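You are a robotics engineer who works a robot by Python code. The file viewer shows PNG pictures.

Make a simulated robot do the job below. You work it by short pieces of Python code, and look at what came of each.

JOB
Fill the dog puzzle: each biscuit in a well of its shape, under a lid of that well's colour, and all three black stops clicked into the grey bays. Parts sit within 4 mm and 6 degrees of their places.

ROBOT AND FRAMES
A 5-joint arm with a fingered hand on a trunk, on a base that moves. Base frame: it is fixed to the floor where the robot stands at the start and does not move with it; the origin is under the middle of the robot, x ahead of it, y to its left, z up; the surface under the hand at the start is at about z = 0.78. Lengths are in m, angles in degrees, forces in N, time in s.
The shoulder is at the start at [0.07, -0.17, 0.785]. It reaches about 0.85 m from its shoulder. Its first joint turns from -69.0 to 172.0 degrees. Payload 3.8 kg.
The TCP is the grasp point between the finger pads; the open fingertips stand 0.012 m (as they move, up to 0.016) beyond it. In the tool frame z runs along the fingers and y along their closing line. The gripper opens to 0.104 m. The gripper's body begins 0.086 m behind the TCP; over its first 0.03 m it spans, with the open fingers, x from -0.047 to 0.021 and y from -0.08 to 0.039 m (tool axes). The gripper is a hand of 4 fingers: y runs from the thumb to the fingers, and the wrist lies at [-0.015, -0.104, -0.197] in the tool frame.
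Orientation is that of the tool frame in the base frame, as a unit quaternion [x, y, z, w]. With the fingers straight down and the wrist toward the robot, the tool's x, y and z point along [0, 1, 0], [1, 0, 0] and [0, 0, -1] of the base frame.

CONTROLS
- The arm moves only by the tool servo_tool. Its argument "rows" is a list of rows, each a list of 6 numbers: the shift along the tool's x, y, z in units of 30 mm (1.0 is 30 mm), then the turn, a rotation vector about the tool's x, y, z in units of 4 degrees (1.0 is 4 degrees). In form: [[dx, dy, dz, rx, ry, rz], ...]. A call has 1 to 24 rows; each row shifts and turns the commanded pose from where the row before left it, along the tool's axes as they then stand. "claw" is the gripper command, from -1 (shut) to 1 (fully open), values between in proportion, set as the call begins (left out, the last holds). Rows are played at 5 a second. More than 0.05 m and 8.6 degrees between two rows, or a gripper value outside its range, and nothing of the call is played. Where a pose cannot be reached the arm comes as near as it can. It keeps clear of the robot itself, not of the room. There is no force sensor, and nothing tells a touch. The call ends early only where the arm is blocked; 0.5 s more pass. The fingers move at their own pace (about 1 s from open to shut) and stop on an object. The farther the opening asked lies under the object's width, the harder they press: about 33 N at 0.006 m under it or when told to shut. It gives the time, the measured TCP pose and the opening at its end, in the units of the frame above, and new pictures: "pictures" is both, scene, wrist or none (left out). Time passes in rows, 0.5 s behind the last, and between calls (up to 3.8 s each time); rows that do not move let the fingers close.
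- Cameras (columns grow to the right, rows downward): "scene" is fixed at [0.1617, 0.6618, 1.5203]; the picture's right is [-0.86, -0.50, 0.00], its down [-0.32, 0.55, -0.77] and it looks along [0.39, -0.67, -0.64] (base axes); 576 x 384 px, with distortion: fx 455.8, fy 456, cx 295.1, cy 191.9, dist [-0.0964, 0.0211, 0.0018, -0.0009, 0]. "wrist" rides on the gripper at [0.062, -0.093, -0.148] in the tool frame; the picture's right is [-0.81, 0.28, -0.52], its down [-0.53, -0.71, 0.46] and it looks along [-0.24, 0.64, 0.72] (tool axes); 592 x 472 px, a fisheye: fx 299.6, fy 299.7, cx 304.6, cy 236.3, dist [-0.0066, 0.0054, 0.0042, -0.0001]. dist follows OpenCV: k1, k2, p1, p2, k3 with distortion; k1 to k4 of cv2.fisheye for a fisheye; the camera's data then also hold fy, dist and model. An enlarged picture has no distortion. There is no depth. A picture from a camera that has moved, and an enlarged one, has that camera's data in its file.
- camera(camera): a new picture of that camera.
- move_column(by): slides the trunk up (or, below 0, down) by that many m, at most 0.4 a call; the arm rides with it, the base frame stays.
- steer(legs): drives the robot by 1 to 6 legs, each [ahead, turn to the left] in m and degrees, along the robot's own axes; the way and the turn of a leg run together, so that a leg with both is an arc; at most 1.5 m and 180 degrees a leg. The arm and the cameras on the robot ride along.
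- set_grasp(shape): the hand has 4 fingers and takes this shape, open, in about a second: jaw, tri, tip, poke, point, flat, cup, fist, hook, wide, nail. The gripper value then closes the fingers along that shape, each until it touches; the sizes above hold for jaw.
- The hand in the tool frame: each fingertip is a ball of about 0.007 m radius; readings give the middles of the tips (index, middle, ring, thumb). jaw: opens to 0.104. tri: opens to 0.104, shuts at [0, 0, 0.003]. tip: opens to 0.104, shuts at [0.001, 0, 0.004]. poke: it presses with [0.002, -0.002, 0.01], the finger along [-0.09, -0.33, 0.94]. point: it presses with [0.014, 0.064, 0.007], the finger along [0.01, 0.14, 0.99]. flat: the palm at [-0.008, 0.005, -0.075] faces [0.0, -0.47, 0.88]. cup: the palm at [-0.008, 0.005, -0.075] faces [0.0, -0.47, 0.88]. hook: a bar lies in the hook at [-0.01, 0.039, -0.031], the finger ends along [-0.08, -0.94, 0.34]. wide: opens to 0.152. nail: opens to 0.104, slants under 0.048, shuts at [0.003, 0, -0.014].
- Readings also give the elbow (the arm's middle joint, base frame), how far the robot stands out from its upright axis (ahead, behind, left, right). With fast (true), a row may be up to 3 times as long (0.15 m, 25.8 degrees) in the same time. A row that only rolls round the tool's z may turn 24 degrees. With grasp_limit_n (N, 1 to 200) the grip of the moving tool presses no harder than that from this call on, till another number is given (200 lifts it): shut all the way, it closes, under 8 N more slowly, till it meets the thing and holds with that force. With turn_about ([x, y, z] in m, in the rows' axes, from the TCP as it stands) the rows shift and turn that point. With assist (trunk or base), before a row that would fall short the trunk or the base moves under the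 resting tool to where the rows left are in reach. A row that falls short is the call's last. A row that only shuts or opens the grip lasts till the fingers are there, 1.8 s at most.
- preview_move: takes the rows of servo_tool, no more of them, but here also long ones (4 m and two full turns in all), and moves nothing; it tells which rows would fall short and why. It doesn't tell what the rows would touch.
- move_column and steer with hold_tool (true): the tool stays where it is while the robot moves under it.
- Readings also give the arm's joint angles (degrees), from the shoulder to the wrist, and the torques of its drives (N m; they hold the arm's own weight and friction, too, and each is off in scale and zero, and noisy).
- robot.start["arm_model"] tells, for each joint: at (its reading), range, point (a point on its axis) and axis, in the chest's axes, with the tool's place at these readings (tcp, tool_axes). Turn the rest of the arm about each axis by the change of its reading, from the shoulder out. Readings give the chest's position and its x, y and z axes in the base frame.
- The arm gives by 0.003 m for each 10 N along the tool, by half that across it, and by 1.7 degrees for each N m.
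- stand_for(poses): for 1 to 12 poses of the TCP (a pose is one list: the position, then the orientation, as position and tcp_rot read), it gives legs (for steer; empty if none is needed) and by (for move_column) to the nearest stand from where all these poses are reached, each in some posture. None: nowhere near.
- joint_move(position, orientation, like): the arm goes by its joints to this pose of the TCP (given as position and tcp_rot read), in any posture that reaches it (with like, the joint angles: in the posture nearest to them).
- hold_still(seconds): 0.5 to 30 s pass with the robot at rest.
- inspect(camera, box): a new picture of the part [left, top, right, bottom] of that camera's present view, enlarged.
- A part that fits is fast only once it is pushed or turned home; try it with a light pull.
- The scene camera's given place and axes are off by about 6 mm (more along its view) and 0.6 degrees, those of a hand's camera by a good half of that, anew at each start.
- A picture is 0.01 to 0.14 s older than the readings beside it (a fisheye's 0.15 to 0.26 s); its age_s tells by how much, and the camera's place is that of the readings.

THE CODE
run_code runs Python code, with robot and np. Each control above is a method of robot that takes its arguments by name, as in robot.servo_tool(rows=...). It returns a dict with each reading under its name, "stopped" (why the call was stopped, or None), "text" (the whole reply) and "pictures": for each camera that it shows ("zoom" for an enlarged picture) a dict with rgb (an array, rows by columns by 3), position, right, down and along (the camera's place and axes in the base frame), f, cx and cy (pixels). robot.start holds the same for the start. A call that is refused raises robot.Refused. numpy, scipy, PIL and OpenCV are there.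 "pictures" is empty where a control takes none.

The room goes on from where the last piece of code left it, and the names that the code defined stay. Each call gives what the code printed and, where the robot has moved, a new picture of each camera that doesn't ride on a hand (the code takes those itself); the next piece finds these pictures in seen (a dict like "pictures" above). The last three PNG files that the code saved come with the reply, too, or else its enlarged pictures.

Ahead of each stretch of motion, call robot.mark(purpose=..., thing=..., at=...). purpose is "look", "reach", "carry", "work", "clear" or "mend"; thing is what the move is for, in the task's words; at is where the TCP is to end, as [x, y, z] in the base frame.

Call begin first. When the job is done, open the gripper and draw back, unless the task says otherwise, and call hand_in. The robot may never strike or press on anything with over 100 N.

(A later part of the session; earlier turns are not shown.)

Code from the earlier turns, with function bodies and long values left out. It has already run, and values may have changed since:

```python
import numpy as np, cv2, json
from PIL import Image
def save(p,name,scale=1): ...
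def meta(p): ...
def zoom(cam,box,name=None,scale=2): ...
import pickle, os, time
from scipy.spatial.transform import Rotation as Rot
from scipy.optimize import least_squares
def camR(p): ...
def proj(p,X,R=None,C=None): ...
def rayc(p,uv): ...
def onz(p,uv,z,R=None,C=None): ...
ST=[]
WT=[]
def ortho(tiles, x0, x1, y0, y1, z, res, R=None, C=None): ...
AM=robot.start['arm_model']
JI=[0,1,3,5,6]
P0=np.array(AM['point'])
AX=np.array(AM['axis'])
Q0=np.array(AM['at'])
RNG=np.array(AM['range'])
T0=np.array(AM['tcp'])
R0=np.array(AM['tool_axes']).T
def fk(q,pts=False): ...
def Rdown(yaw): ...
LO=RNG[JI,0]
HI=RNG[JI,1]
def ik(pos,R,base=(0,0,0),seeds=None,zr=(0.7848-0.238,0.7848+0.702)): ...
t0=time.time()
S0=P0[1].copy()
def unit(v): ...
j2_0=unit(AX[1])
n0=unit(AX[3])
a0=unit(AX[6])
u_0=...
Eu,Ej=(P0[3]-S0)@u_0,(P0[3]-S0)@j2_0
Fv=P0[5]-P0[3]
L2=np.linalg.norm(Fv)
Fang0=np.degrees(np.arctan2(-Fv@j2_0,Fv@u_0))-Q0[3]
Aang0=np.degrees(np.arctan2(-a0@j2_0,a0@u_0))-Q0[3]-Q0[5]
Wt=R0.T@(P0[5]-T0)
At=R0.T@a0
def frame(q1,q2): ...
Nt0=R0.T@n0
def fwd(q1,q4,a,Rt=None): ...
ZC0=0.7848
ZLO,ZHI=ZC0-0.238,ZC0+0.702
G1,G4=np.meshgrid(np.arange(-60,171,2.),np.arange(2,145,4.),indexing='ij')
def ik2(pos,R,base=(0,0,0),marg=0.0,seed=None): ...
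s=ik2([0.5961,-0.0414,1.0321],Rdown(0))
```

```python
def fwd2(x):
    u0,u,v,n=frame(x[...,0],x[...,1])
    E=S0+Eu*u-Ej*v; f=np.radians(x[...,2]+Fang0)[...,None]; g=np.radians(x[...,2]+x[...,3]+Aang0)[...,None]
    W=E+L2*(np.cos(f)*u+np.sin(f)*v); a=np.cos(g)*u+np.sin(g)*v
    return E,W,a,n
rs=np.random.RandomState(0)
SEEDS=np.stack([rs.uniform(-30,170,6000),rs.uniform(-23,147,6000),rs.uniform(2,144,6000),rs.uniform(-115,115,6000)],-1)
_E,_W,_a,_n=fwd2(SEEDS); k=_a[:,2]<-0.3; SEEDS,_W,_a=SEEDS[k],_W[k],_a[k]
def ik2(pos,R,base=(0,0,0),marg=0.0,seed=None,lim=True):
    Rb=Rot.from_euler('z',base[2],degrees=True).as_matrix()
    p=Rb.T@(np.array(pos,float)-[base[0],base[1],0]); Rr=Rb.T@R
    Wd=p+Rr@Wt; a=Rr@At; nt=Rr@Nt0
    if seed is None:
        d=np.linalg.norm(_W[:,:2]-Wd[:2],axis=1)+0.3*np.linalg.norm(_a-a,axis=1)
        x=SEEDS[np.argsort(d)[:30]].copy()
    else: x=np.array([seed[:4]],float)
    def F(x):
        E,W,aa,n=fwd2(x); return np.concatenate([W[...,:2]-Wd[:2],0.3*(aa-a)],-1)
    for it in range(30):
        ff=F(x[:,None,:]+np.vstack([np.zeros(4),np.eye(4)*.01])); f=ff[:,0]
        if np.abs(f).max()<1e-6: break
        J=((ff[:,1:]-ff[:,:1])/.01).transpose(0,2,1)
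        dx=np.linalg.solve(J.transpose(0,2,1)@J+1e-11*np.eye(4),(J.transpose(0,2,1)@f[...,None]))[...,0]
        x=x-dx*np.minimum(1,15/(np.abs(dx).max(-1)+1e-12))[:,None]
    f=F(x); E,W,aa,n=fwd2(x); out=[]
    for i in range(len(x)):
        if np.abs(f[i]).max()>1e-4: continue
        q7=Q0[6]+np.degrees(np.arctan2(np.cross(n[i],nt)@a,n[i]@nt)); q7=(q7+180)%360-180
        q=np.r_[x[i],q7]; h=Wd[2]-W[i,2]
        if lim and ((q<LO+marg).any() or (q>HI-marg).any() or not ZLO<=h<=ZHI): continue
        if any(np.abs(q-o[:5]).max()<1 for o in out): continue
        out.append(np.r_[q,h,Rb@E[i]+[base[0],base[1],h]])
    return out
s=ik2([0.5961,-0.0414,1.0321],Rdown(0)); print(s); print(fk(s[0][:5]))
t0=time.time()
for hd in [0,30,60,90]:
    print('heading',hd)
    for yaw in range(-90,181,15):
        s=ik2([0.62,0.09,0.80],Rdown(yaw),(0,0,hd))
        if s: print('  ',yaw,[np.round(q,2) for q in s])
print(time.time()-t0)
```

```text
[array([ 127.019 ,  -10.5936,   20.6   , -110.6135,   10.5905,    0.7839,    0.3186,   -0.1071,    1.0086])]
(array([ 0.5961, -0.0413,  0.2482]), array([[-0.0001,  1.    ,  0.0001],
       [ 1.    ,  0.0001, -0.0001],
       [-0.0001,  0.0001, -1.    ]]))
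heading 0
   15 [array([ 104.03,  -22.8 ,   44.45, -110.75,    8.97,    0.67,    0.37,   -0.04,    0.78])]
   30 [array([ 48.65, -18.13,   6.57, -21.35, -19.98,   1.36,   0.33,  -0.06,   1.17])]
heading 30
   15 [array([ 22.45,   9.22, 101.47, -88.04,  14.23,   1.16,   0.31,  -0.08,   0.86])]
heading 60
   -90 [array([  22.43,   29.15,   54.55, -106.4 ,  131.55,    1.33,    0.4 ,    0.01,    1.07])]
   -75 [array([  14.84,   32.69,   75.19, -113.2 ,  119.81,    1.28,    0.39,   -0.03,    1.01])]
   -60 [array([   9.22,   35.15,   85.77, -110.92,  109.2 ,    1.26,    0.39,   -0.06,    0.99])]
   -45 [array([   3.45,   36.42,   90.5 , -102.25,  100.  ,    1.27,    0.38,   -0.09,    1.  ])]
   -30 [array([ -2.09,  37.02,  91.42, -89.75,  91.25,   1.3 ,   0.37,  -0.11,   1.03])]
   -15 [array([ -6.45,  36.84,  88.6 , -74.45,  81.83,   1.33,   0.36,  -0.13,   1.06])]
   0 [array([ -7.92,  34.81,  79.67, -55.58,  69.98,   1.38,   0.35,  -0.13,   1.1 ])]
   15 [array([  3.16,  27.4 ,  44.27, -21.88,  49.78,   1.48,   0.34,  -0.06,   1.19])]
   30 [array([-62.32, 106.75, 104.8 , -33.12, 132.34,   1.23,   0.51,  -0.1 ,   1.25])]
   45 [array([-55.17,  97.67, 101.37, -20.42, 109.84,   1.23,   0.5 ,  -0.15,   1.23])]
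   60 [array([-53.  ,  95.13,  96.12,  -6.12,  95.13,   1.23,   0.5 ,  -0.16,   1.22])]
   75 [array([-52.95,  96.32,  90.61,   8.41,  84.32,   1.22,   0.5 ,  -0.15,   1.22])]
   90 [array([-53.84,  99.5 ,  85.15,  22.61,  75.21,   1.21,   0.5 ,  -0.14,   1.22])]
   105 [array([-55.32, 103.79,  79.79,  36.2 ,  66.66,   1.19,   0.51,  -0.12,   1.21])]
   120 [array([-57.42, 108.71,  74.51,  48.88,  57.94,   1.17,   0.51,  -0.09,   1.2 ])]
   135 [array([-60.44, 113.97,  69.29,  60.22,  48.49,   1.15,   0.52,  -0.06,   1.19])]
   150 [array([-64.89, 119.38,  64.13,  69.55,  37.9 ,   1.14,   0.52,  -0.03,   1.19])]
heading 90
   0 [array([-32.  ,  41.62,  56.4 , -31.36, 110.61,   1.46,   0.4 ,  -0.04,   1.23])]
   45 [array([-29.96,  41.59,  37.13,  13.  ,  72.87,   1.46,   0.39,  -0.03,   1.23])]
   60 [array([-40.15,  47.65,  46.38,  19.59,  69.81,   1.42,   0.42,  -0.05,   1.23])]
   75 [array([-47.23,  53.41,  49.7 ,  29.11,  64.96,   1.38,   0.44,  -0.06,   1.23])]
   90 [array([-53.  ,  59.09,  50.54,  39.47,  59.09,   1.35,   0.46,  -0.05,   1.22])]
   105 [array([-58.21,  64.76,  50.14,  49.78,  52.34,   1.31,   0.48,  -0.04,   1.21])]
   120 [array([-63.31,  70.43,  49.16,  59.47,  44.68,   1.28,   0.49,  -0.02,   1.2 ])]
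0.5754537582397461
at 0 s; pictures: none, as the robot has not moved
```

```python
for sgn in (1,-1):
    r=robot.preview_move(rows=[[0,0,sgn/3,0,0,0]]*20); print(r['text']); print({k:v for k,v in r.items() if k not in('text','pictures')})
for sgn in (1,-1):
    r=robot.preview_move(rows=[[0,0,0,0,0,sgn*.5]]*20); print(r['text'])
def q_of(R): return Rot.from_matrix(R).as_quat().tolist()
for yaw in (0,45,81):
    r=robot.stand_for(poses=[[0.62,0.09,0.80]+q_of(Rdown(yaw))]); print(r['text'])
```

```text
would fall short: row 2, 3, 4, 5, 6, 7, 8, 9, 10, 11, 12, 13, 14, 15, 16, 17, 18, 19, 20 (row 2: joint 4 at its end (1 is at the shoulder); short by 0.012 m and 1.0 degrees; the last pose is in reach with the trunk moved by -0.2 m; with assist the robot looks for a place from which the rows are in reach)
fingertips at the last pose, as now bent (base frame): [[0.655, -0.035, 0.83], [0.656, -0.052, 0.829], [0.656, -0.069, 0.833], [0.538, -0.041, 0.831]]
{'stopped': None, 'would fall short': 'row 2, 3, 4, 5, 6, 7, 8, 9, 10, 11, 12, 13, 14, 15, 16, 17, 18, 19, 20 (row 2: joint 4 at its end (1 is at the shoulder); short by 0.012 m and 1.0 degrees; the last pose is in reach with the trunk moved by -0.2 m; with assist the robot looks for a place from which the rows are in reach)', 'fingertips at the last pose, as now bent (base frame)': [[0.655, -0.035, 0.83], [0.656, -0.052, 0.829], [0.656, -0.069, 0.833], [0.538, -0.041, 0.831]]}
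would fall short: row 1, 2, 3, 4, 5, 6, 7, 8, 9, 10, 11, 12, 13, 14, 15, 16, 17, 18, 19, 20 (row 1: the arm is stretched; short by 0.008 m and 0.0 degrees; the last pose is in reach with the trunk moved by 0.2 m; with assist the robot looks for a place from which the rows are in reach)
fingertips at the last pose, as now bent (base frame): [[0.655, -0.035, 1.23], [0.656, -0.052, 1.229], [0.656, -0.069, 1.233], [0.538, -0.041, 1.231]]
{'stopped': None, 'would fall short': 'row 1, 2, 3, 4, 5, 6, 7, 8, 9, 10, 11, 12, 13, 14, 15, 16, 17, 18, 19, 20 (row 1: the arm is stretched; short by 0.008 m and 0.0 degrees; the last pose is in reach with the trunk moved by 0.2 m; with assist the robot looks for a place from which the rows are in reach)', 'fingertips at the last pose, as now bent (base frame)': [[0.655, -0.035, 1.23], [0.656, -0.052, 1.229], [0.656, -0.069, 1.233], [0.538, -0.041, 1.231]]}
would fall short: row 4, 7, 10 (row 4: joint 3 at its end (1 is at the shoulder); short by 0.002 m and 3.0 degrees; no clear posture reaches the last pose from here; with assist the robot looks for a place from which the rows are in reach)
fingertips at the last pose, as now bent (base frame): [[0.645, -0.074, 1.03], [0.635, -0.088, 1.029], [0.624, -0.101, 1.033], [0.552, -0.003, 1.031]]
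would fall short: row 7, 10, 13, 16, 19 (row 7: joint 4 at its end (1 is at the shoulder); short by 0.002 m and 4.0 degrees; no clear posture reaches the last pose from here; with assist the robot looks for a place from which the rows are in reach)
fingertips at the last pose, as now bent (base frame): [[0.637, 0.001, 1.03], [0.649, -0.012, 1.029], [0.66, -0.025, 1.033], [0.552, -0.079, 1.031]]
legs: [[0.0, -63.4], [-0.1677, 0.0], [0.0, 78.4]]
by: 0.2
legs: [[0.0, -90.0], [-0.225, 0.0], [0.0, 105.0]]
by: 0.1
legs: [[0.0, 45.0], [0.3182, 0.0], [0.0, -30.0]]
by: -0.1
at 0 s; pictures: scene
```

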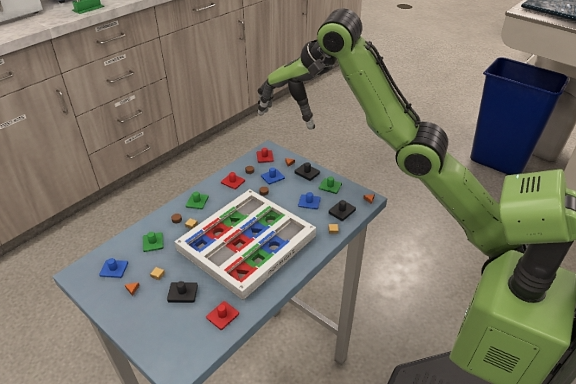

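```python
from PIL import ImageDraw
def reach_samples(R,zt=0.80):
    a=R@At; nt=R@Nt0
    g1,g4=np.meshgrid(np.arange(-66,170,.5),np.arange(2,144,1.),indexing='ij'); g1=g1.ravel(); g4=g4.ravel()
    u0=frame(g1,0*g1)[0]; q2=(np.degrees(np.arctan2(-a[1],u0@a))+28)%180-28
    X=[np.stack([g1,q2,g4],-1)]
    g2,g4=np.meshgrid(np.arange(-22.9,147,.5),np.arange(2,144,1.),indexing='ij'); g2=g2.ravel(); g4=g4.ravel()
    A=np.hypot(a[0],a[2]); ph=np.arctan2(a[0],-a[2]); c=-a[1]/np.tan(np.radians(g2))/A; ok=np.abs(c)<=1
    for s in(1,-1):
        X.append(np.stack([np.degrees(ph+s*np.arccos(c[ok])),g2[ok],g4[ok]],-1))
    X=np.vstack(X); u0,u,v,n=frame(X[:,0],X[:,1])
    q6=(np.degrees(np.arctan2(v@a,u@a))-X[:,2]-Aang0+180)%360-180
    q7=(Q0[6]+np.degrees(np.arctan2(np.cross(n,nt)@a,n@nt))+180)%360-180
    Q=np.c_[X,q6,q7]; E,W,_,_=fwd2(Q[:,:4]); T=W-R@Wt; h=zt-T[:,2]
    ok=(Q>=LO).all(1)&(Q<=HI).all(1)&(h>ZLO)&(h<ZHI-0.05)&(E[:,2]+h>0.9)
    return Q[ok],T[ok],h[ok]
tiles=[]
for yaw in range(-165,181,15):
    Q,T,h=reach_samples(Rdown(yaw))
    im=np.full((280,280,3),255,np.uint8)
    r=((0.85-T[:,0])/0.005).astype(int); c=((0.45-T[:,1])/0.005).astype(int); k=(r>=0)&(r<280)&(c>=0)&(c<280)
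    col=cv2.applyColorMap(np.clip((h-0.85)/0.6*255,0,255).astype(np.uint8)[:,None],cv2.COLORMAP_JET)[:,0,::-1] if len(h) else np.zeros((0,3))
    o=np.argsort(-Q[:,0]); o=o[k[o]]
    im[r[o],c[o]]=col[o]
    I=Image.fromarray(im); d=ImageDraw.Draw(I); d.text((3,3),str(yaw),fill=0)
    for rad in(0.4,0.6,0.8): d.ellipse([90-rad/.005,170-rad/.005,90+rad/.005,170+rad/.005],outline=(120,120,120))
    d.line([90,170,90,0],fill=0); d.line([90,170,280,170],fill=0); d.rectangle([0,0,279,279],outline=0)
    tiles.append(np.array(I))
Image.fromarray(np.vstack([np.hstack(tiles[i*6:i*6+6]) for i in range(4)])).save('reach.png')
```

```text
at 0 s; pictures: reach.png
```

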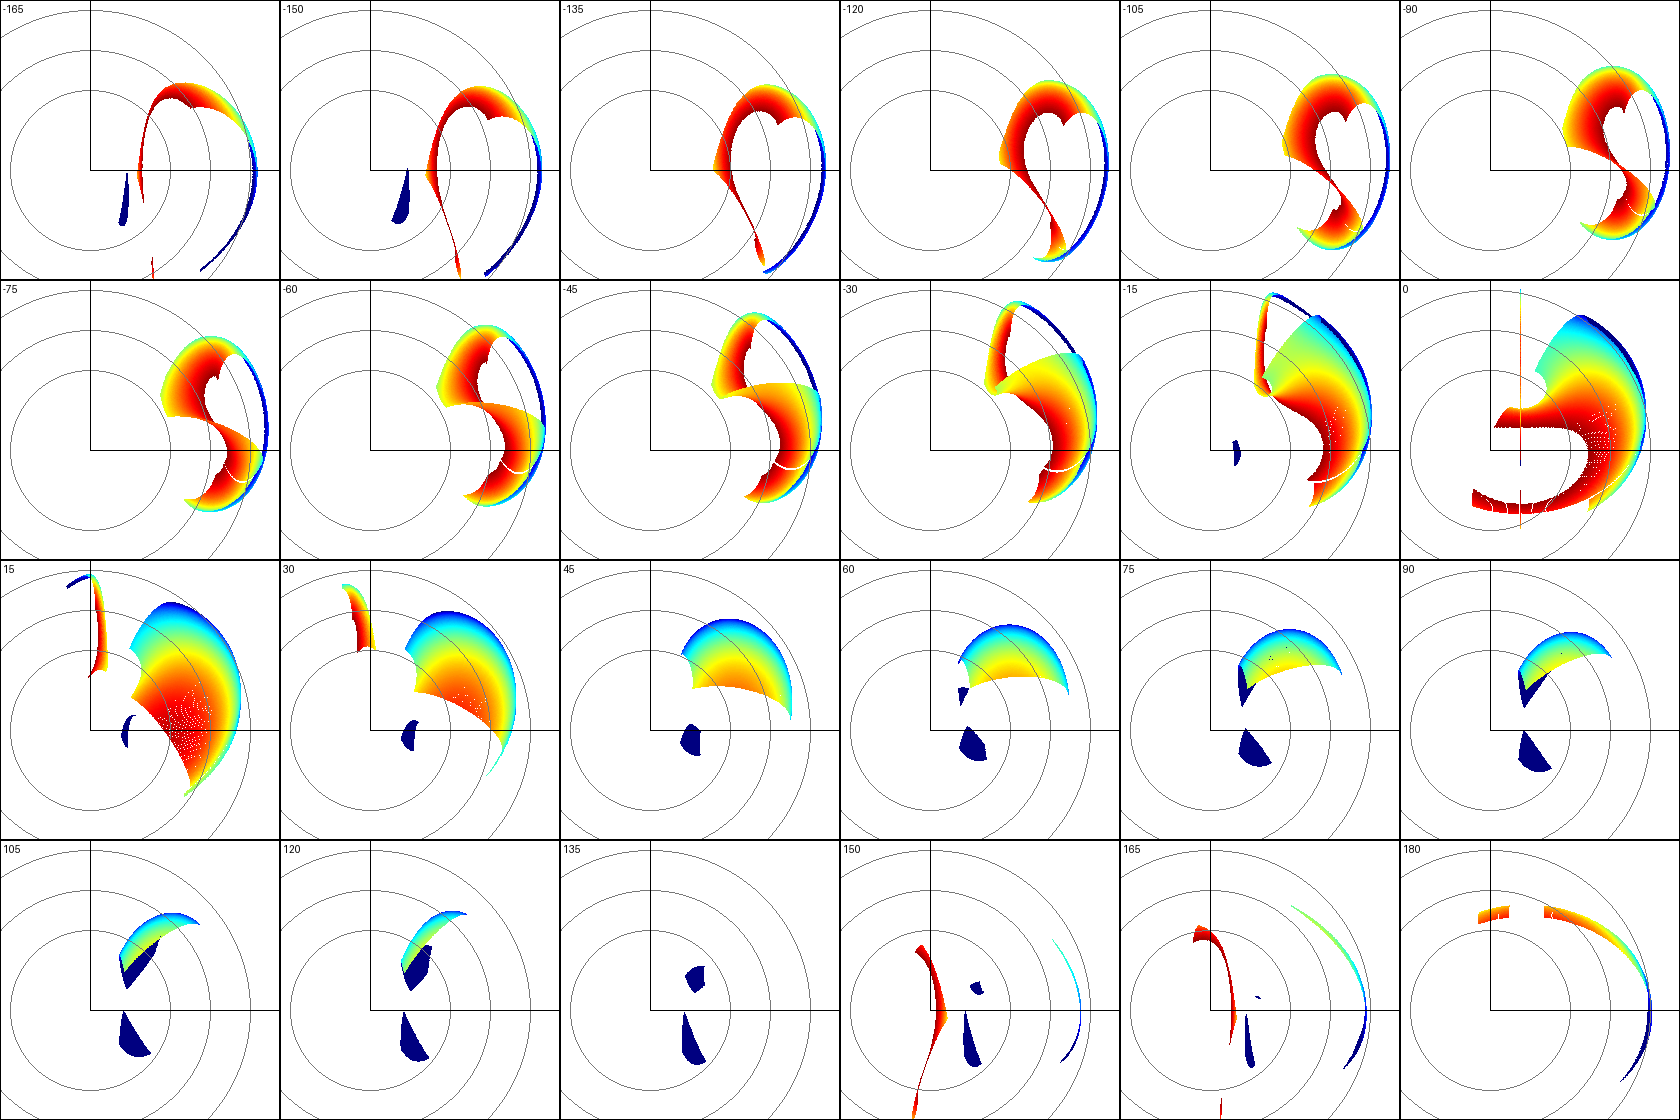

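```python
def o2w(c,r): return np.array([0.88-0.0006*r,0.48-0.0006*c,0.78])
sc=[(507,195),(909,263),(846,621),(446,554)]; wc=[(428,207),(843,277),(783,646),(367,577)]
sgn=np.array([[1,1],[1,-1],[-1,-1],[-1,1.]])
CS0,RS0=ST[0]['position'].copy(),camR(ST[0]); CW0,RW0=WT[0]['position'].copy(),camR(WT[0])
ds=[RS0.T@unit(o2w(*p)-CS0) for p in sc]; dw=[RW0.T@unit(o2w(*p)-CW0) for p in wc]
def Rz(d): return Rot.from_euler('z',d,degrees=True).as_matrix()
def rv(v): return Rot.from_rotvec(np.radians(v)).as_matrix()
def f(x):
    X=np.c_[sgn*x[4:6],np.zeros(4)]@Rz(x[3]).T+x[:3]
    r=[]
    for d,C,R,e,sp,sa,sg in((ds,CS0,RS0,x[6:12],.006,.6,.0005),(dw,CW0,RW0,x[12:18],.003,.3,.001)):
        r+=list(((unit(X-C-e[:3])@(rv(e[3:])@R)-np.array(d))/sg).ravel())+list(e[:3]/sp)+list(e[3:]/sa)
    return np.array(r)
r=least_squares(f,np.r_[0.62,0.1,0.81,-9,0.1,0.115,np.zeros(12)],x_scale='jac'); x=r.x; print(x,r.cost)
print(np.sqrt(np.diag(np.linalg.inv(r.jac.T@r.jac))))
TP=x[:3].copy(); TY=x[3]
# camera poses in the tray frame
def to_tray(R,C): return Rz(TY).T@R, Rz(TY).T@(C-TP)
VS=dict(tiles=ST); VW=dict(tiles=WT)
VS['R'],VS['C']=to_tray(rv(x[9:12])@RS0,CS0+x[6:9]); VW['R'],VW['C']=to_tray(rv(x[15:18])@RW0,CW0+x[12:15])
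def grid_img(o,x1,y1,res,step=0.01):
    I=Image.fromarray(o); d=ImageDraw.Draw(I); h,w=o.shape[:2]
    for k in range(-60,61):
        v=k*step; r=(x1-v)/res; c=(y1-v)/res
        if 0<=r<h: d.line([0,r,8,r],fill=(255,255,0)); d.text((10,r-5),'%d'%round(v*1000),fill=(255,255,0))
        if 0<=c<w: d.line([c,0,c,8],fill=(255,255,0)); d.text((c-8,10),'%d'%round(v*1000),fill=(255,255,0))
    return I
for V,n in((VS,'os.png'),(VW,'ow.png')):
    grid_img(ortho(V['tiles'],-0.12,0.12,-0.13,0.13,0,0.0002,V['R'],V['C']),0.12,0.13,0.0002).save(n)
```

```text
[ 0.6133  0.1074  0.8122 -9.3141  0.1033  0.116   0.003   0.002  -0.0007  0.0739  0.3184  0.2465 -0.0008 -0.0005  0.0002 -0.2056  0.0229  0.0521] 1.7421230851919671
[0.0036 0.0031 0.0049 0.258  0.001  0.001  0.0047 0.0054 0.0044 0.1945 0.2164 0.2569 0.0029 0.0029 0.0028 0.2258 0.2302 0.2552]
at 0 s; pictures: os.png, ow.png
```

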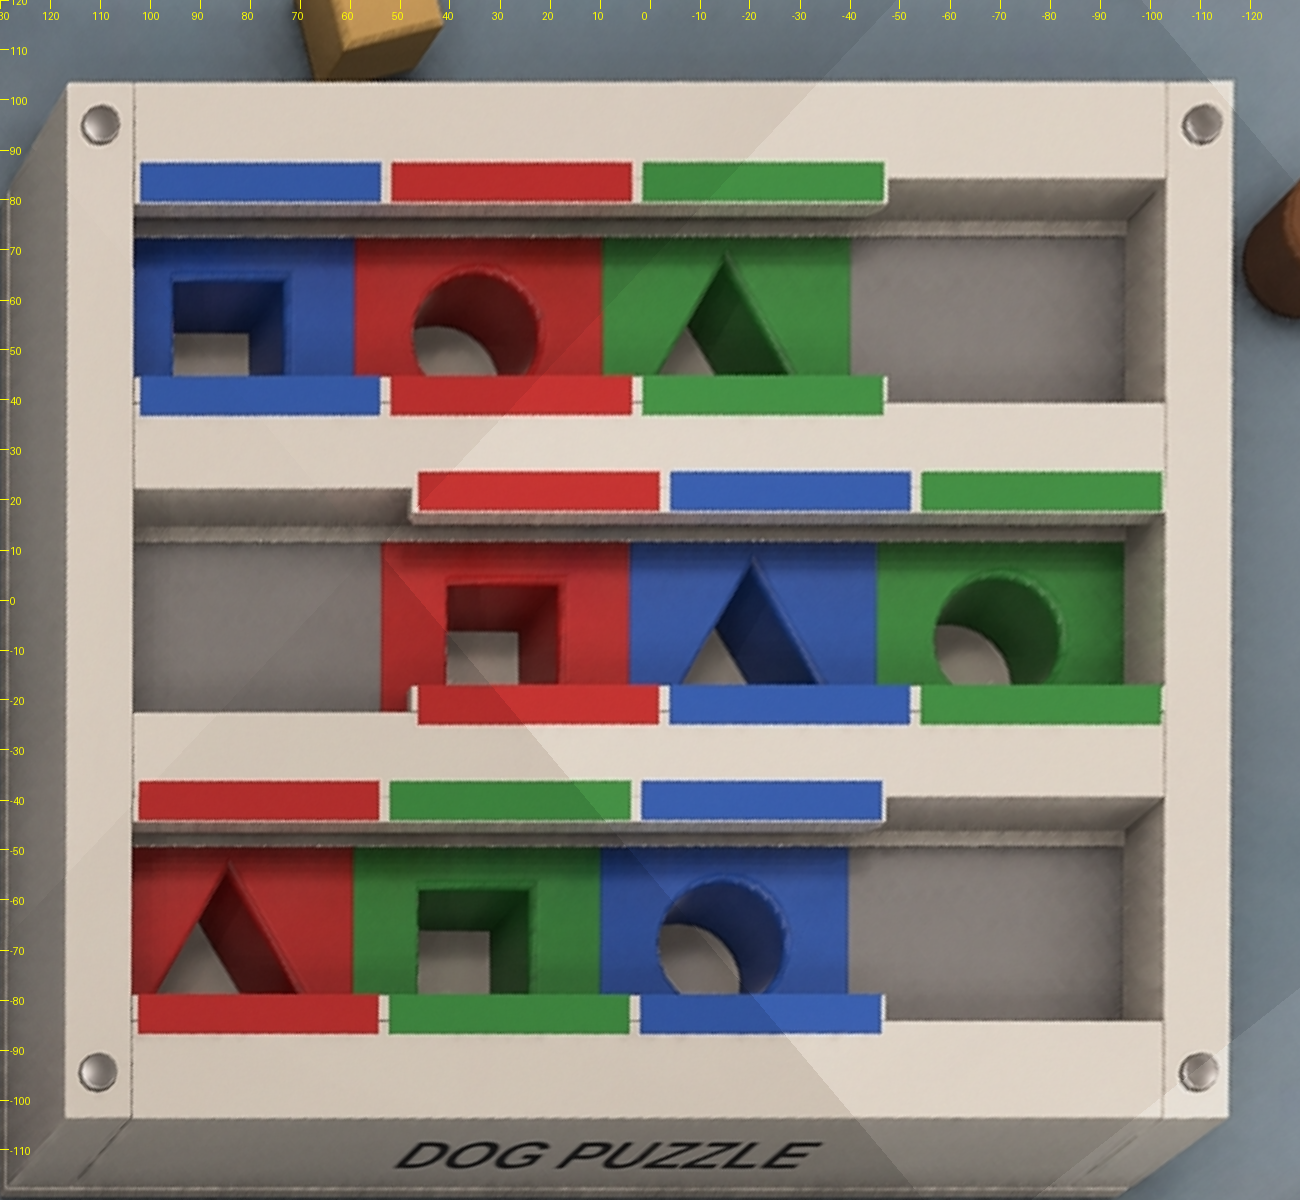

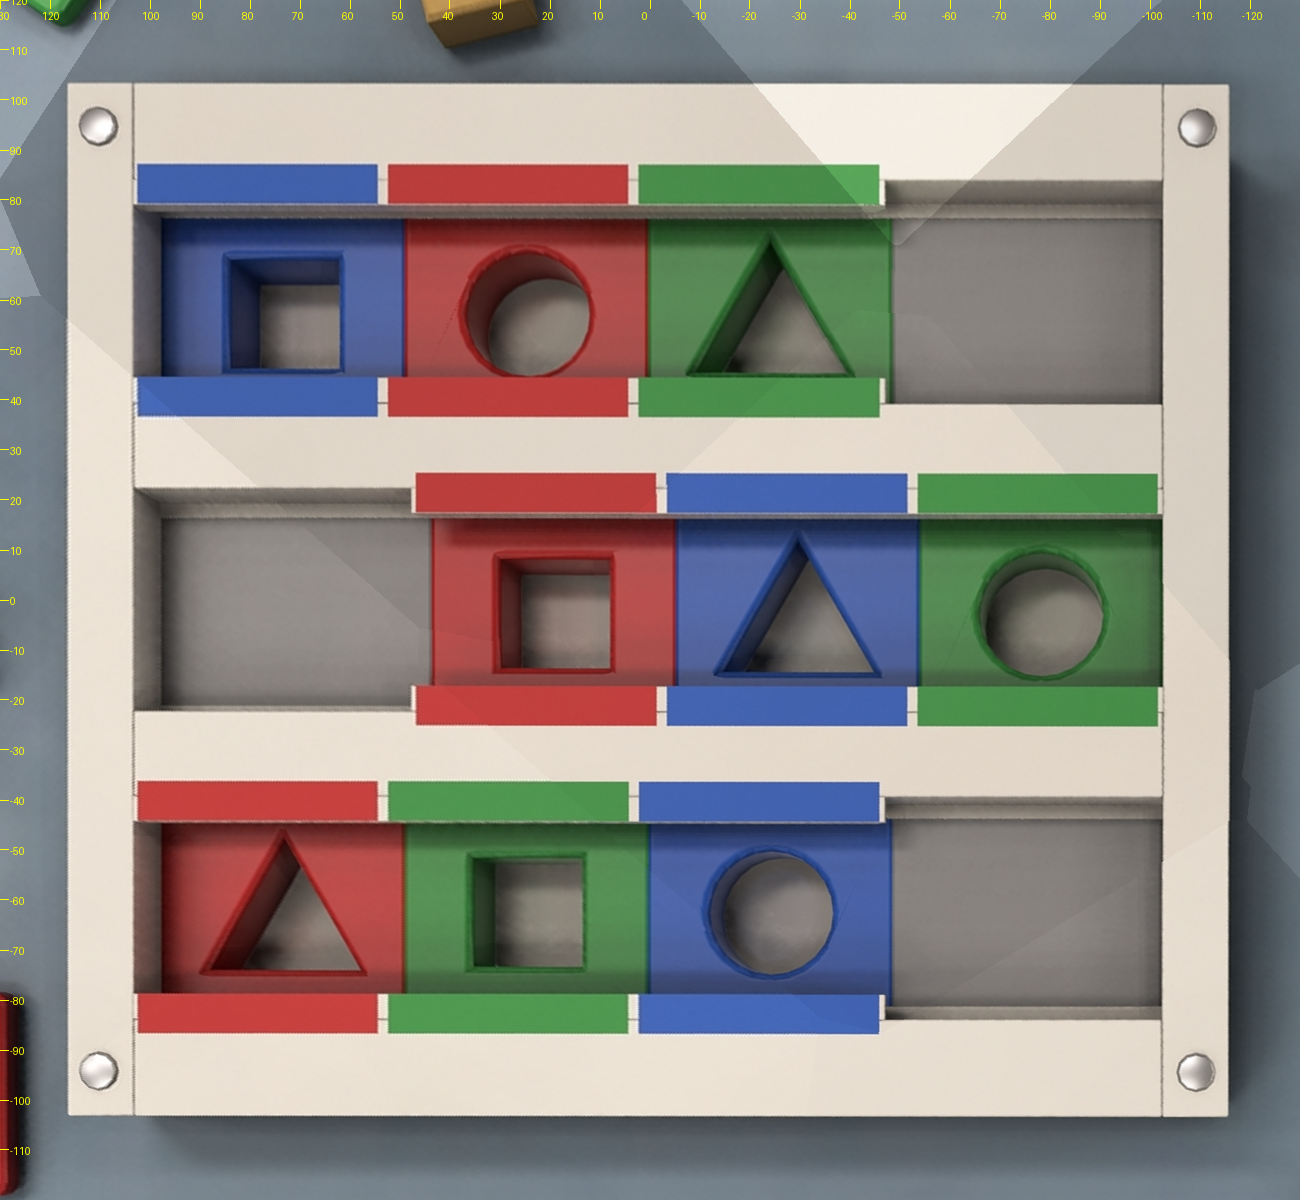

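```python
from scipy.ndimage import map_coordinates, gaussian_filter1d
def seg_pts(A,B,step=0.002,trim=0.0015):
    A=np.array(A,float);B=np.array(B,float); L=np.linalg.norm(B-A); n=max(2,int((L-2*trim)/step)+1)
    s=np.linspace(trim/L,1-trim/L,n); return A+s[:,None]*(B-A)
def seg_n(A,B,n,tr=0.08):
    A=np.array(A,float);B=np.array(B,float); s=np.linspace(tr,1-tr,n); return A+s[:,None]*(B-A),np.tile(unit(B-A),(n,1))
LANES=[(1,[(1,'b','sq'),(2,'r','ro'),(3,'g','tr')],1),(0,[(1,'g','ro'),(2,'b','tr'),(3,'r','sq')],-1),(-1,[(1,'r','tr'),(2,'g','sq'),(3,'b','ro')],1)]
TM=dict(hx=.1033,hy=.116,px=.0618,si=.0175,so=.0253,sl=.024,py=.05,y1=.078,lw=.0225,yi=.103,zs=0.0)
def tray_edges(m):
    P=[];T=[];K=[]
    def add(A,B,n,k,tr=0.08):
        p,t=seg_n(A,B,n,tr); P.append(p);T.append(t);K.extend([k]*n)
    hx,hy=m['hx'],m['hy']
    c=[(hx,hy,0),(-hx,hy,0),(-hx,-hy,0),(hx,-hy,0)]
    for i in range(4): add(c[i],c[(i+1)%4],40,'out',0.02)
    for li,ws,sg in LANES:
        xc=li*m['px']; z=m['zs']
        for k,col,sh in ws:
            yc=sg*(m['y1']-(k-1)*m['py'])
            for s in(1,-1):
                xa,xb=sorted([xc+s*m['si'],xc+s*m['so']]); ya,yb=yc-m['sl'],yc+m['sl']
                add((xb,ya,z),(xb,yb,z),10,col+('o' if s>0 else 'i')); add((xa,yb,z),(xa,ya,z),10,col+('i' if s>0 else 'o'))
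                add((xb,yb,z),(xa,yb,z),3,col+'e',.25); add((xa,ya,z),(xb,ya,z),3,col+'e',.25)
        ya,yb=sorted([-sg*m['yi'],-sg*(m['yi']-0.054)])
        add((xc+m['lw'],ya,0),(xc+m['lw'],yb,0),10,'bay'); add((xc-m['lw'],yb,0),(xc-m['lw'],ya,0),10,'bay')
        add((xc+sg*-m['lw'],-sg*m['yi'],0),(xc+sg*m['lw'],-sg*m['yi'],0),10,'bay')
    return np.vstack(P),np.vstack(T),np.array(K)
def search(V,P,T,wid=0.0012,R=None,C=None,minpx=3,thr=8,score=None):
    """edge points of the model -> measured rays (camera frame), normals of the edge planes"""
    R=V['R'] if R is None else R; C=V['C'] if C is None else C
    N=len(P); best=np.zeros(N); ti=np.full(N,-1); front=((P-C)@R[:,2])>0.01
    for i,p in enumerate(V['tiles']):
        uv=proj(p,P,R,C); h,w=p['rgb'].shape[:2]
        m=np.minimum(np.minimum(uv[:,0],w-1-uv[:,0]),np.minimum(uv[:,1],h-1-uv[:,1]))
        sc=np.where((m>6)&front,p['f']*(1+np.minimum(m,40)/200)*(0.9 if p.get('model') else 1),0); k=sc>best; best[k]=sc[k]; ti[k]=i
    ok=np.zeros(N,bool); D=np.zeros((N,3)); ST_=np.zeros(N); UV=np.zeros((N,2)); CA=np.zeros((N,3)); CB=np.zeros((N,3))
    for i,p in enumerate(V['tiles']):
        k=np.where(ti==i)[0]
        if len(k)==0: continue
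        uv=proj(p,P[k],R,C); t=unit(proj(p,P[k]+T[k]*1e-4,R,C)-uv); n=np.stack([t[:,1],-t[:,0]],-1)
        wp=max(minpx,p['f']*wid/np.median(np.linalg.norm(P[k]-C,axis=1)))
        s=np.arange(-wp-3,wp+3.01,0.25); img=p['rgb'].astype(np.float32)
        prof=0
        for dt in(-1.5,0,1.5):
            q=(uv[:,None]+s[None,:,None]*n[:,None]+dt*t[:,None]).astype(np.float32)
            prof=prof+cv2.remap(img,q[...,0],q[...,1],cv2.INTER_LINEAR,borderMode=cv2.BORDER_REPLICATE)/3
        g=gaussian_filter1d(prof,3.2,axis=1,order=1,mode='nearest')*4
        mag=np.linalg.norm(g,axis=-1) if score is None else score(prof,g,k)
        wgt=np.where(np.abs(s)<=wp,1-0.3*(s/wp)**2,0)
        j=np.clip(np.argmax(mag*wgt,1),1,len(s)-2); ar=np.arange(len(k))
        for _ in range(3):
            j=np.clip(j+(mag[ar,j+1]>mag[ar,j])*1-(mag[ar,j-1]>mag[ar,j])*1,1,len(s)-2)
        a,b,c=mag[ar,j-1],mag[ar,j],mag[ar,j+1]; off=np.clip(0.5*(a-c)/(a-2*b+c-1e-9),-1,1)
        ss=s[j]+off*.25; e=uv+ss[:,None]*n
        ok[k]=(b>thr)&(np.abs(ss)<wp); D[k]=rayc(p,e); ST_[k]=b; UV[k]=e
        CA[k]=prof[ar,np.clip(j+10,0,len(s)-1)]; CB[k]=prof[ar,np.clip(j-10,0,len(s)-1)]
    return dict(ok=ok,D=D,st=ST_,uv=UV,ti=ti,ca=CA,cb=CB)
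def eres(P,T,D,R,C):
    n=unit(np.cross(P-C,T)); return (n*(D@R.T)).sum(-1)*np.linalg.norm(P-C,axis=-1)*1000   # mm
def strip_ok(m,K):
    ok=m['ok'].copy()
    for col,ch in(('r',0),('g',1),('b',2)):
        k=np.array([x[0]==col and len(x)==2 for x in K]); ca=m['ca']; cb=m['cb']
        sat=lambda c:(c[:,ch]-np.delete(c,ch,1).mean(1))/(c.mean(1)+10)
        good=(sat(ca)>0.3)&(cb.mean(1)>ca.mean(1)+25)&(cb.min(1)>0.62*cb.max(1))
        ok&=~k|good
    k=(K=='out')|(K=='bay'); hi=np.where((m['ca'].mean(1)>m['cb'].mean(1))[:,None],m['ca'],m['cb'])
    ok&=~k|((hi.min(1)>120)&(hi.min(1)>0.75*hi.max(1)))
    return ok
keys=['hx','px','si','so','sl','py','y1','lw','yi']
for it,wid in enumerate([0.0012,0.0008,0.0006]):
    P,T,K=tray_edges(TM); ms=[search(V,P,T,wid) for V in(VS,VW)]; oks=[strip_ok(m,K) for m in ms]
    def f(x):
        m=dict(TM); m.update({k:x[12+i] for i,k in enumerate(keys)}); P,T,_=tray_edges(m); r=[]
        for i,V in enumerate((VS,VW)):
            e=x[6*i:6*i+6]; r.append(eres(P[oks[i]],T[oks[i]],ms[i]['D'][oks[i]],rv(e[3:])@V['R'],V['C']+e[:3]))
        return np.concatenate(r)
    r=least_squares(f,np.r_[np.zeros(12),[TM[k] for k in keys]],loss='soft_l1',f_scale=0.08,x_scale='jac'); x=r.x
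    TM.update({k:x[12+i] for i,k in enumerate(keys)})
    for i,V in enumerate((VS,VW)): V['R']=rv(x[6*i+3:6*i+6])@V['R']; V['C']=V['C']+x[6*i:6*i+3]
    print([o.sum() for o in oks],len(P),np.median(np.abs(r.fun)),x[:12],{k:round(v*1000,2) for k,v in TM.items()})
print(VS['C'],VW['C'])
for V,R0_ in((VS,RS0),(VW,RW0)): print(np.degrees(Rot.from_matrix(V['R']@R0_.T).as_rotvec()))
print(np.linalg.norm(VS['C']-VW['C']),np.linalg.norm(CS0-CW0))
```

```text
[np.int64(535), np.int64(533)] 718 0.08911222805340913 [ 0.0024 -0.0025 -0.0019 -0.0097  0.0934  0.0634  0.0006 -0.0008 -0.0006  0.0577  0.0778  0.0667] {'hx': np.float64(103.07), 'hy': 116.0, 'px': np.float64(61.54), 'si': np.float64(17.06), 'so': np.float64(25.19), 'sl': np.float64(24.01), 'py': np.float64(50.06), 'y1': np.float64(77.88), 'lw': np.float64(22.33), 'yi': np.float64(102.82), 'zs': 0.0}
[np.int64(533), np.int64(538)] 718 0.09035581113585572 [ 0.     -0.      0.      0.0006  0.0005  0.0004  0.     -0.     -0.      0.0005  0.0004 -0.0001] {'hx': np.float64(103.07), 'hy': 116.0, 'px': np.float64(61.53), 'si': np.float64(-85.57), 'so': np.float64(25.19), 'sl': np.float64(24.01), 'py': np.float64(50.06), 'y1': np.float64(77.88), 'lw': np.float64(22.33), 'yi': np.float64(102.82), 'zs': 0.0}
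[np.int64(468), np.int64(432)] 718 0.07384421760554125 [-0.     -0.0003  0.0001  0.0134 -0.0014 -0.0031 -0.      0.0002  0.0001 -0.0239 -0.0028  0.006 ] {'hx': np.float64(103.09), 'hy': 116.0, 'px': np.float64(61.55), 'si': np.float64(-86.71), 'so': np.float64(25.2), 'sl': np.float64(24.49), 'py': np.float64(38.46), 'y1': np.float64(78.33), 'lw': np.float64(22.34), 'yi': np.float64(102.84), 'zs': 0.0}
[-0.5304  0.4737  0.7055] [-0.0932 -0.1024  0.368 ]
[0.0597 0.4157 9.6213]
[-0.1667  0.0784  9.4389]
0.7981508072291267 0.8012691245767555
at 0 s; pictures: none, as the robot has not moved
```

```python
TM=dict(hx=.10307,hy=.116,px=.06154,si=.0173,so=.0252,sl=.024,py=.05,y1=.078,lw=.02233,yi=.1028,zs=0.0)
def tray_edges(m):
    P=[];T=[];K=[]
    def add(A,B,n,k,tr=0.08):
        p,t=seg_n(A,B,n,tr); P.append(p);T.append(t);K.extend([k]*n)
    hx,hy=m['hx'],m['hy']
    c=[(hx,hy,0),(-hx,hy,0),(-hx,-hy,0),(hx,-hy,0)]
    for i in range(4): add(c[i],c[(i+1)%4],40,'out',0.02)
    for li,ws,sg in LANES:
        xc=li*m['px']; z=m['zs']
        for k,col,sh in ws:
            yc=sg*(m['y1']-(k-1)*m['py'])
            for s in(1,-1):
                xa,xb=sorted([xc+s*m['si'],xc+s*m['so']]); ya,yb=yc-m['sl'],yc+m['sl']
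                if s>0: add((xb,ya,z),(xb,yb,z),12,col+'o')
                else: add((xa,yb,z),(xa,ya,z),12,col+'o')
                add((xb,yb,z),(xa,yb,z),4,col+'e',.2); add((xa,ya,z),(xb,ya,z),4,col+'e',.2)
        ya,yb=sorted([-sg*m['yi'],-sg*(m['yi']-0.054)])
        add((xc+m['lw'],ya,0),(xc+m['lw'],yb,0),10,'bay'); add((xc-m['lw'],yb,0),(xc-m['lw'],ya,0),10,'bay')
        add((xc+sg*-m['lw'],-sg*m['yi'],0),(xc+sg*m['lw'],-sg*m['yi'],0),10,'bay')
    return np.vstack(P),np.vstack(T),np.array(K)
keys=['hx','hy','px','so','sl','y1','lw','yi']
for it,wid in enumerate([0.001,0.0007,0.0006]):
    P,T,K=tray_edges(TM); ms=[search(V,P,T,wid) for V in(VS,VW)]; oks=[strip_ok(m,K) for m in ms]
    def f(x):
        m=dict(TM); m.update({k:x[12+i] for i,k in enumerate(keys)}); P,T,_=tray_edges(m); r=[]
        for i,V in enumerate((VS,VW)):
            e=x[6*i:6*i+6]; r.append(eres(P[oks[i]],T[oks[i]],ms[i]['D'][oks[i]],rv(e[3:])@V['R'],V['C']+e[:3]))
        return np.concatenate(r)
    r=least_squares(f,np.r_[np.zeros(12),[TM[k] for k in keys]],loss='soft_l1',f_scale=0.08,x_scale='jac'); x=r.x
    TM.update({k:float(x[12+i]) for i,k in enumerate(keys)})
    for i,V in enumerate((VS,VW)): V['R']=rv(x[6*i+3:6*i+6])@V['R']; V['C']=V['C']+x[6*i:6*i+3]
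    print([o.sum() for o in oks],len(P),np.median(np.abs(r.fun)),x[:12],{k:round(v*1000,2) for k,v in TM.items()})
print({k:(int(oks[0][K==k].sum()),int(oks[1][K==k].sum()),int((K==k).sum())) for k in set(K)})
print(VS['C'],VW['C'])
for V,R0_ in((VS,RS0),(VW,RW0)): print(np.degrees(Rot.from_matrix(V['R']@R0_.T).as_rotvec()))
print(np.linalg.norm(VS['C']-VW['C']),np.linalg.norm(CS0-CW0))
for V,n in((VS,'os.png'),(VW,'ow.png')):
    grid_img(ortho(V['tiles'],-0.2,0.24,-0.38,0.3,-0.025,0.0004,V['R'],V['C']),0.24,0.3,0.0004,0.02).save(n)
```

```text
[np.int64(602), np.int64(610)] 610 0.08462478456672701 [ 0.001  -0.0001 -0.0005 -0.0078  0.0321 -0.005   0.0004 -0.0001 -0.0007  0.0368  0.0324 -0.0041] {'hx': 102.91, 'hy': 115.83, 'px': 61.45, 'si': 17.3, 'so': 25.15, 'sl': 23.98, 'py': 50.0, 'y1': 77.79, 'lw': 22.3, 'yi': 102.68, 'zs': 0.0}
[np.int64(600), np.int64(610)] 610 0.08434970963308464 [-0.      0.     -0.     -0.0017 -0.0003 -0.      0.      0.      0.     -0.001   0.0009 -0.0001] {'hx': 102.91, 'hy': 115.84, 'px': 61.45, 'si': 17.3, 'so': 25.15, 'sl': 23.98, 'py': 50.0, 'y1': 77.79, 'lw': 22.3, 'yi': 102.68, 'zs': 0.0}
[np.int64(600), np.int64(610)] 610 0.0842451773768295 [-0.     -0.     -0.     -0.     -0.0004  0.0001 -0.     -0.      0.      0.0001 -0.0001  0.    ] {'hx': 102.91, 'hy': 115.84, 'px': 61.45, 'si': 17.3, 'so': 25.15, 'sl': 23.98, 'py': 50.0, 'y1': 77.79, 'lw': 22.3, 'yi': 102.68, 'zs': 0.0}
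{np.str_('ge'): (43, 48, 48), np.str_('bo'): (72, 72, 72), np.str_('be'): (43, 48, 48), np.str_('ro'): (72, 72, 72), np.str_('out'): (160, 160, 160), np.str_('re'): (48, 48, 48), np.str_('bay'): (90, 90, 90), np.str_('go'): (72, 72, 72)}
[-0.5294  0.4736  0.705 ] [-0.0928 -0.1026  0.3673]
[0.0529 0.4477 9.6164]
[-0.1282  0.1085  9.4348]
0.7978782174633509 0.8012691245767555
at 0 s; pictures: os.png, ow.png
```

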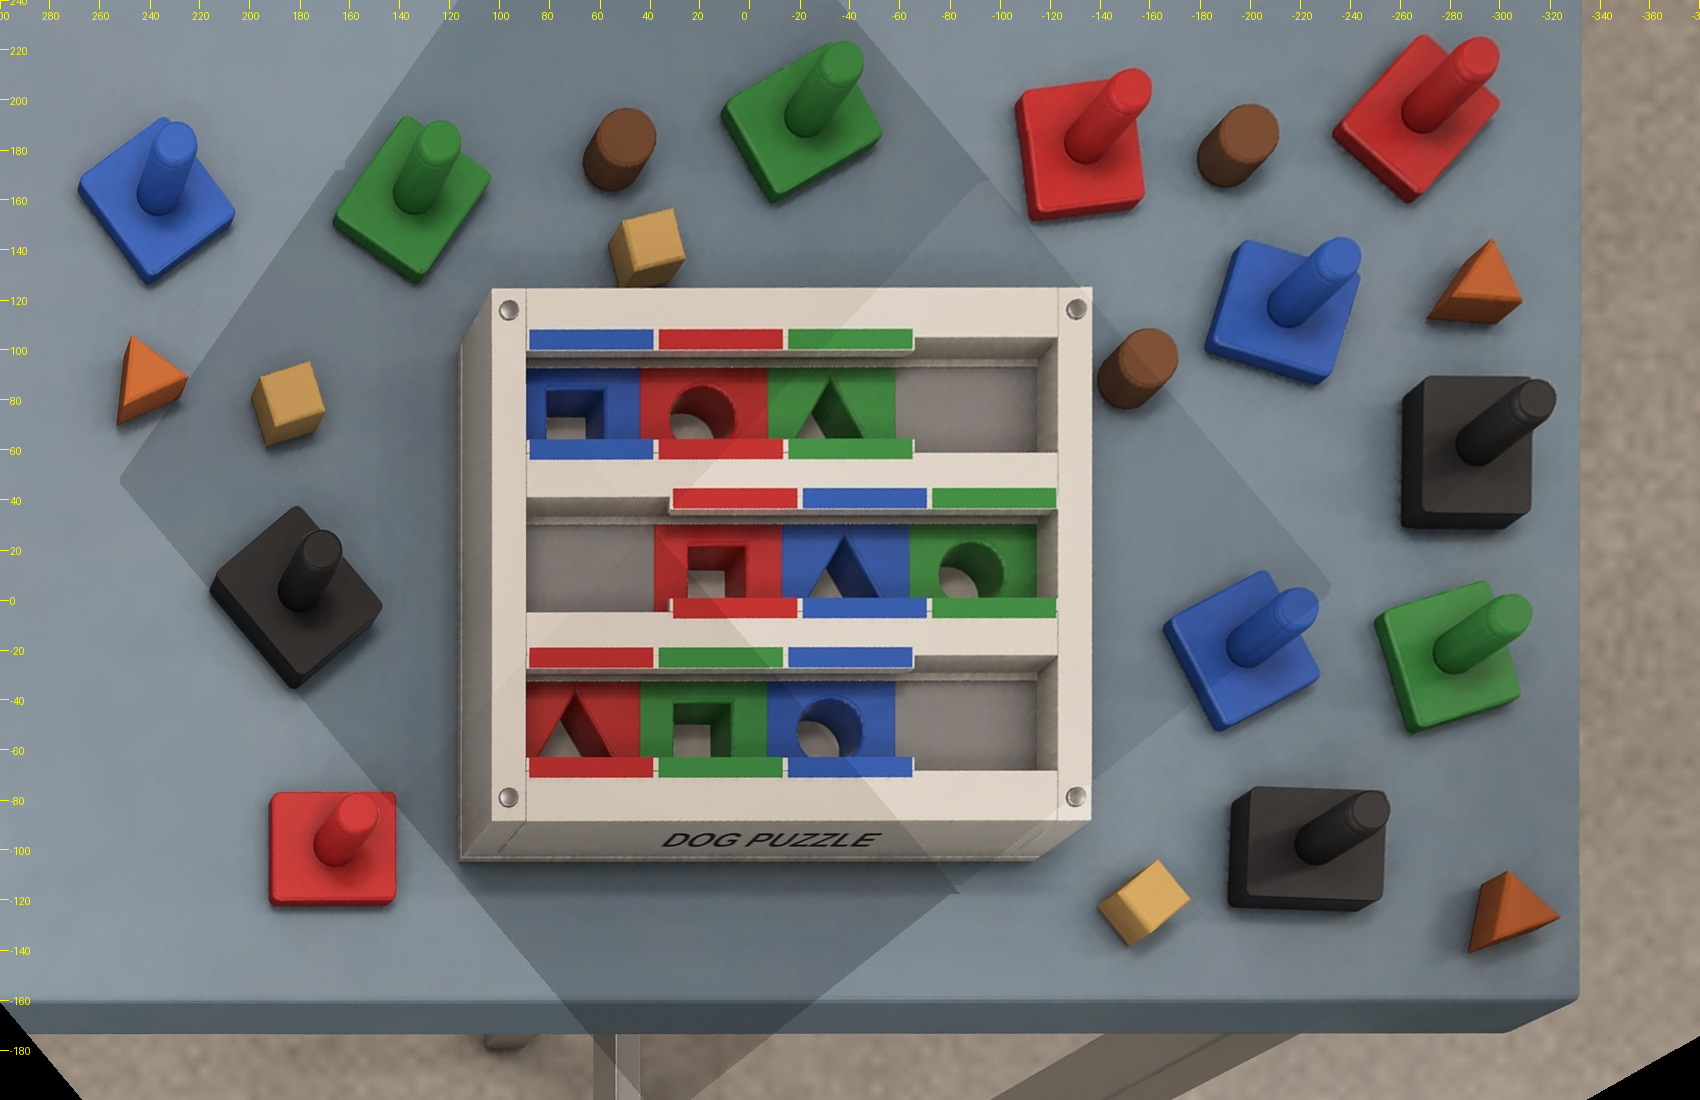

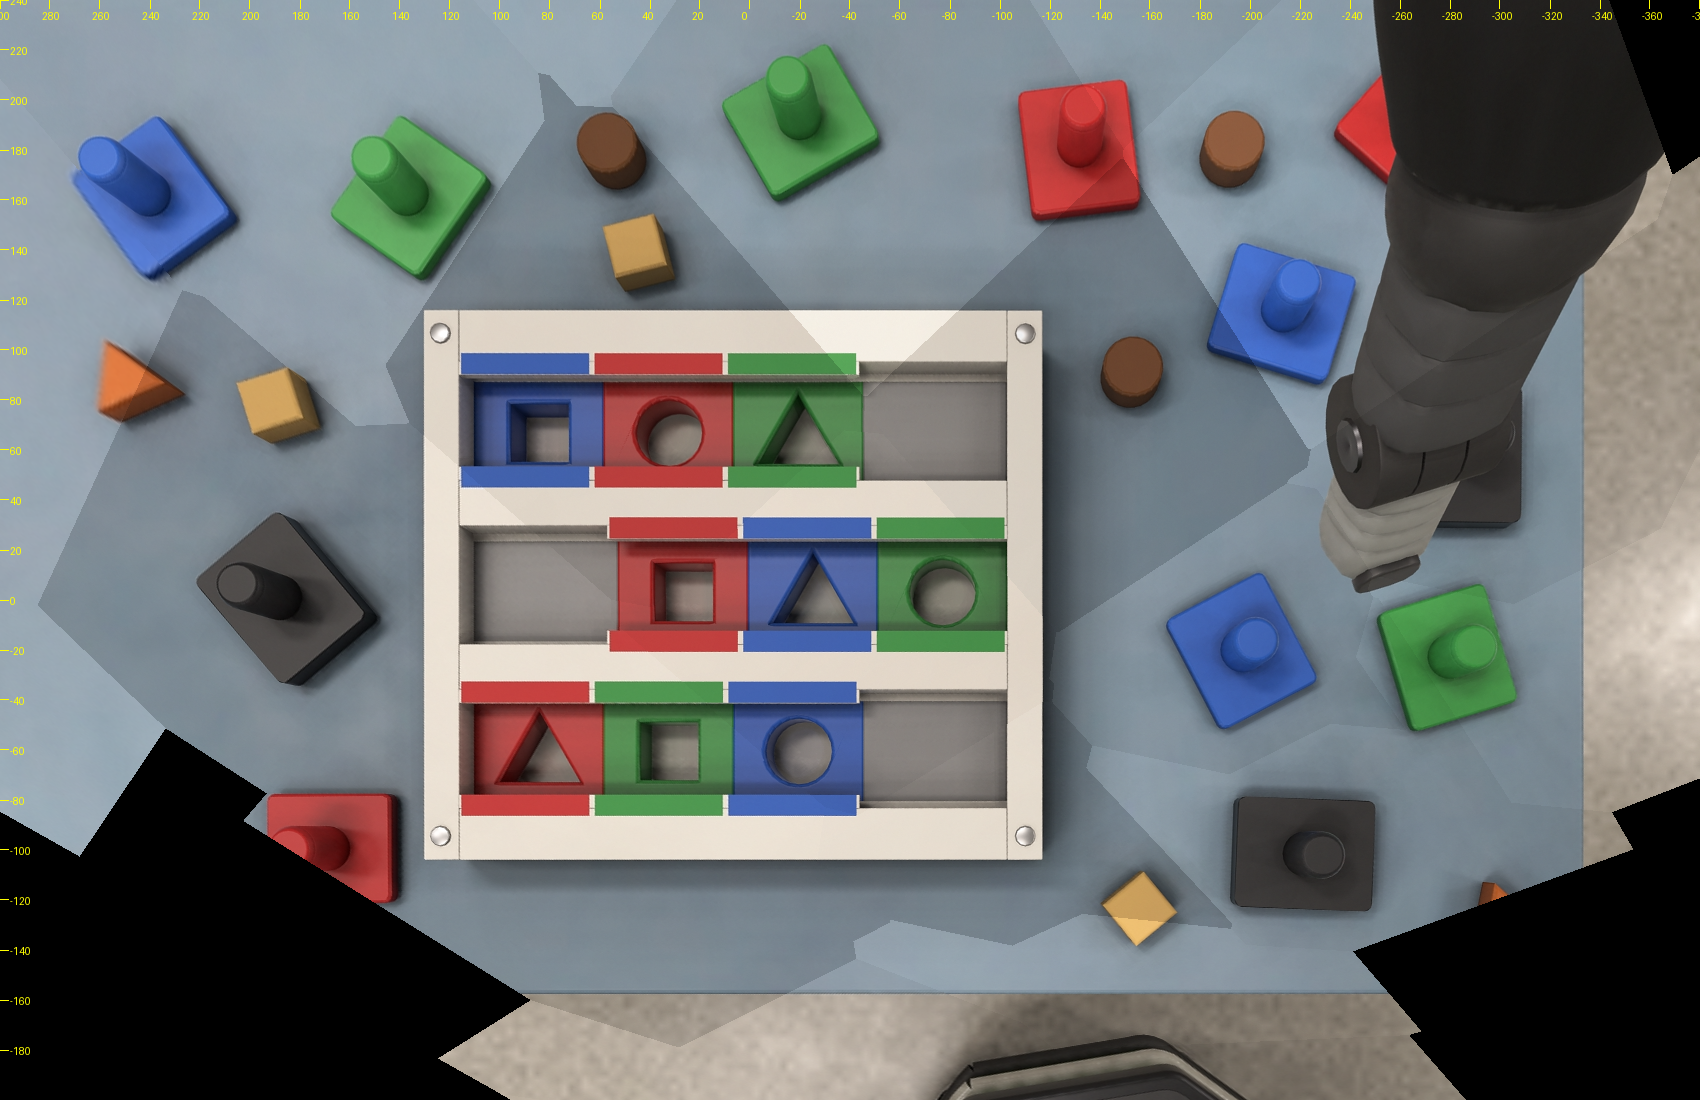

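```python
def look(V,X,size=0.08,px=480,R=None,C=None,up=(0,0,1)):
    """virtual pinhole view centred on X"""
    R=V['R'] if R is None else R; C=V['C'] if C is None else C
    X=np.array(X,float); z=unit(X-C); x=unit(np.cross(z,up)); y=np.cross(z,x); d=np.linalg.norm(X-C)
    g=(np.arange(px)-(px-1)/2)*size/px
    Xs=X+g[None,:,None]*x+g[:,None,None]*y
    out=np.zeros((px,px,3),np.uint8); best=np.zeros((px,px))
    for p in V['tiles']:
        uv=proj(p,Xs,R,C).astype(np.float32); h,w=p['rgb'].shape[:2]
        m=np.minimum(np.minimum(uv[...,0],w-1-uv[...,0]),np.minimum(uv[...,1],h-1-uv[...,1]))
        sc=np.where((m>0)&(((Xs-C)@R[:,2]>0)|bool(p.get('model'))),p['f']*(1+np.minimum(m,40)/200)*(0.9 if p.get('model') else 1),0); ok=sc>best
        if ok.any(): out[ok]=cv2.remap(p['rgb'],uv[...,0],uv[...,1],cv2.INTER_CUBIC)[ok]; best[ok]=sc[ok]
    def pr(P):
        P=np.asarray(P,float)-C; return np.stack([P@x,P@y],-1)/(P@z)[...,None]*d/size*px+(px-1)/2
    return out,pr
ims=[]
for V in(VS,VW):
    ims.append(np.hstack([look(V,X,s,400)[0] for X,s in(((.003,.181,-.01),.085),((.16,.135,-.01),.085),((.077,.186,-.02),.045),((.085,.243,-.02),.045))]))
ims.append(np.hstack([look(V,X,s,400)[0] for V,X,s in((VS,(-.1,.167,-.01),.085),(VS,(-.1,-.22,-.01),.085),(VW,(-.1,-.22,-.01),.085),(VW,(.175,.053,-.02),.045))]))
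Image.fromarray(np.vstack(ims)).save('parts.png')
```

```text
at 0 s; pictures: parts.png
```

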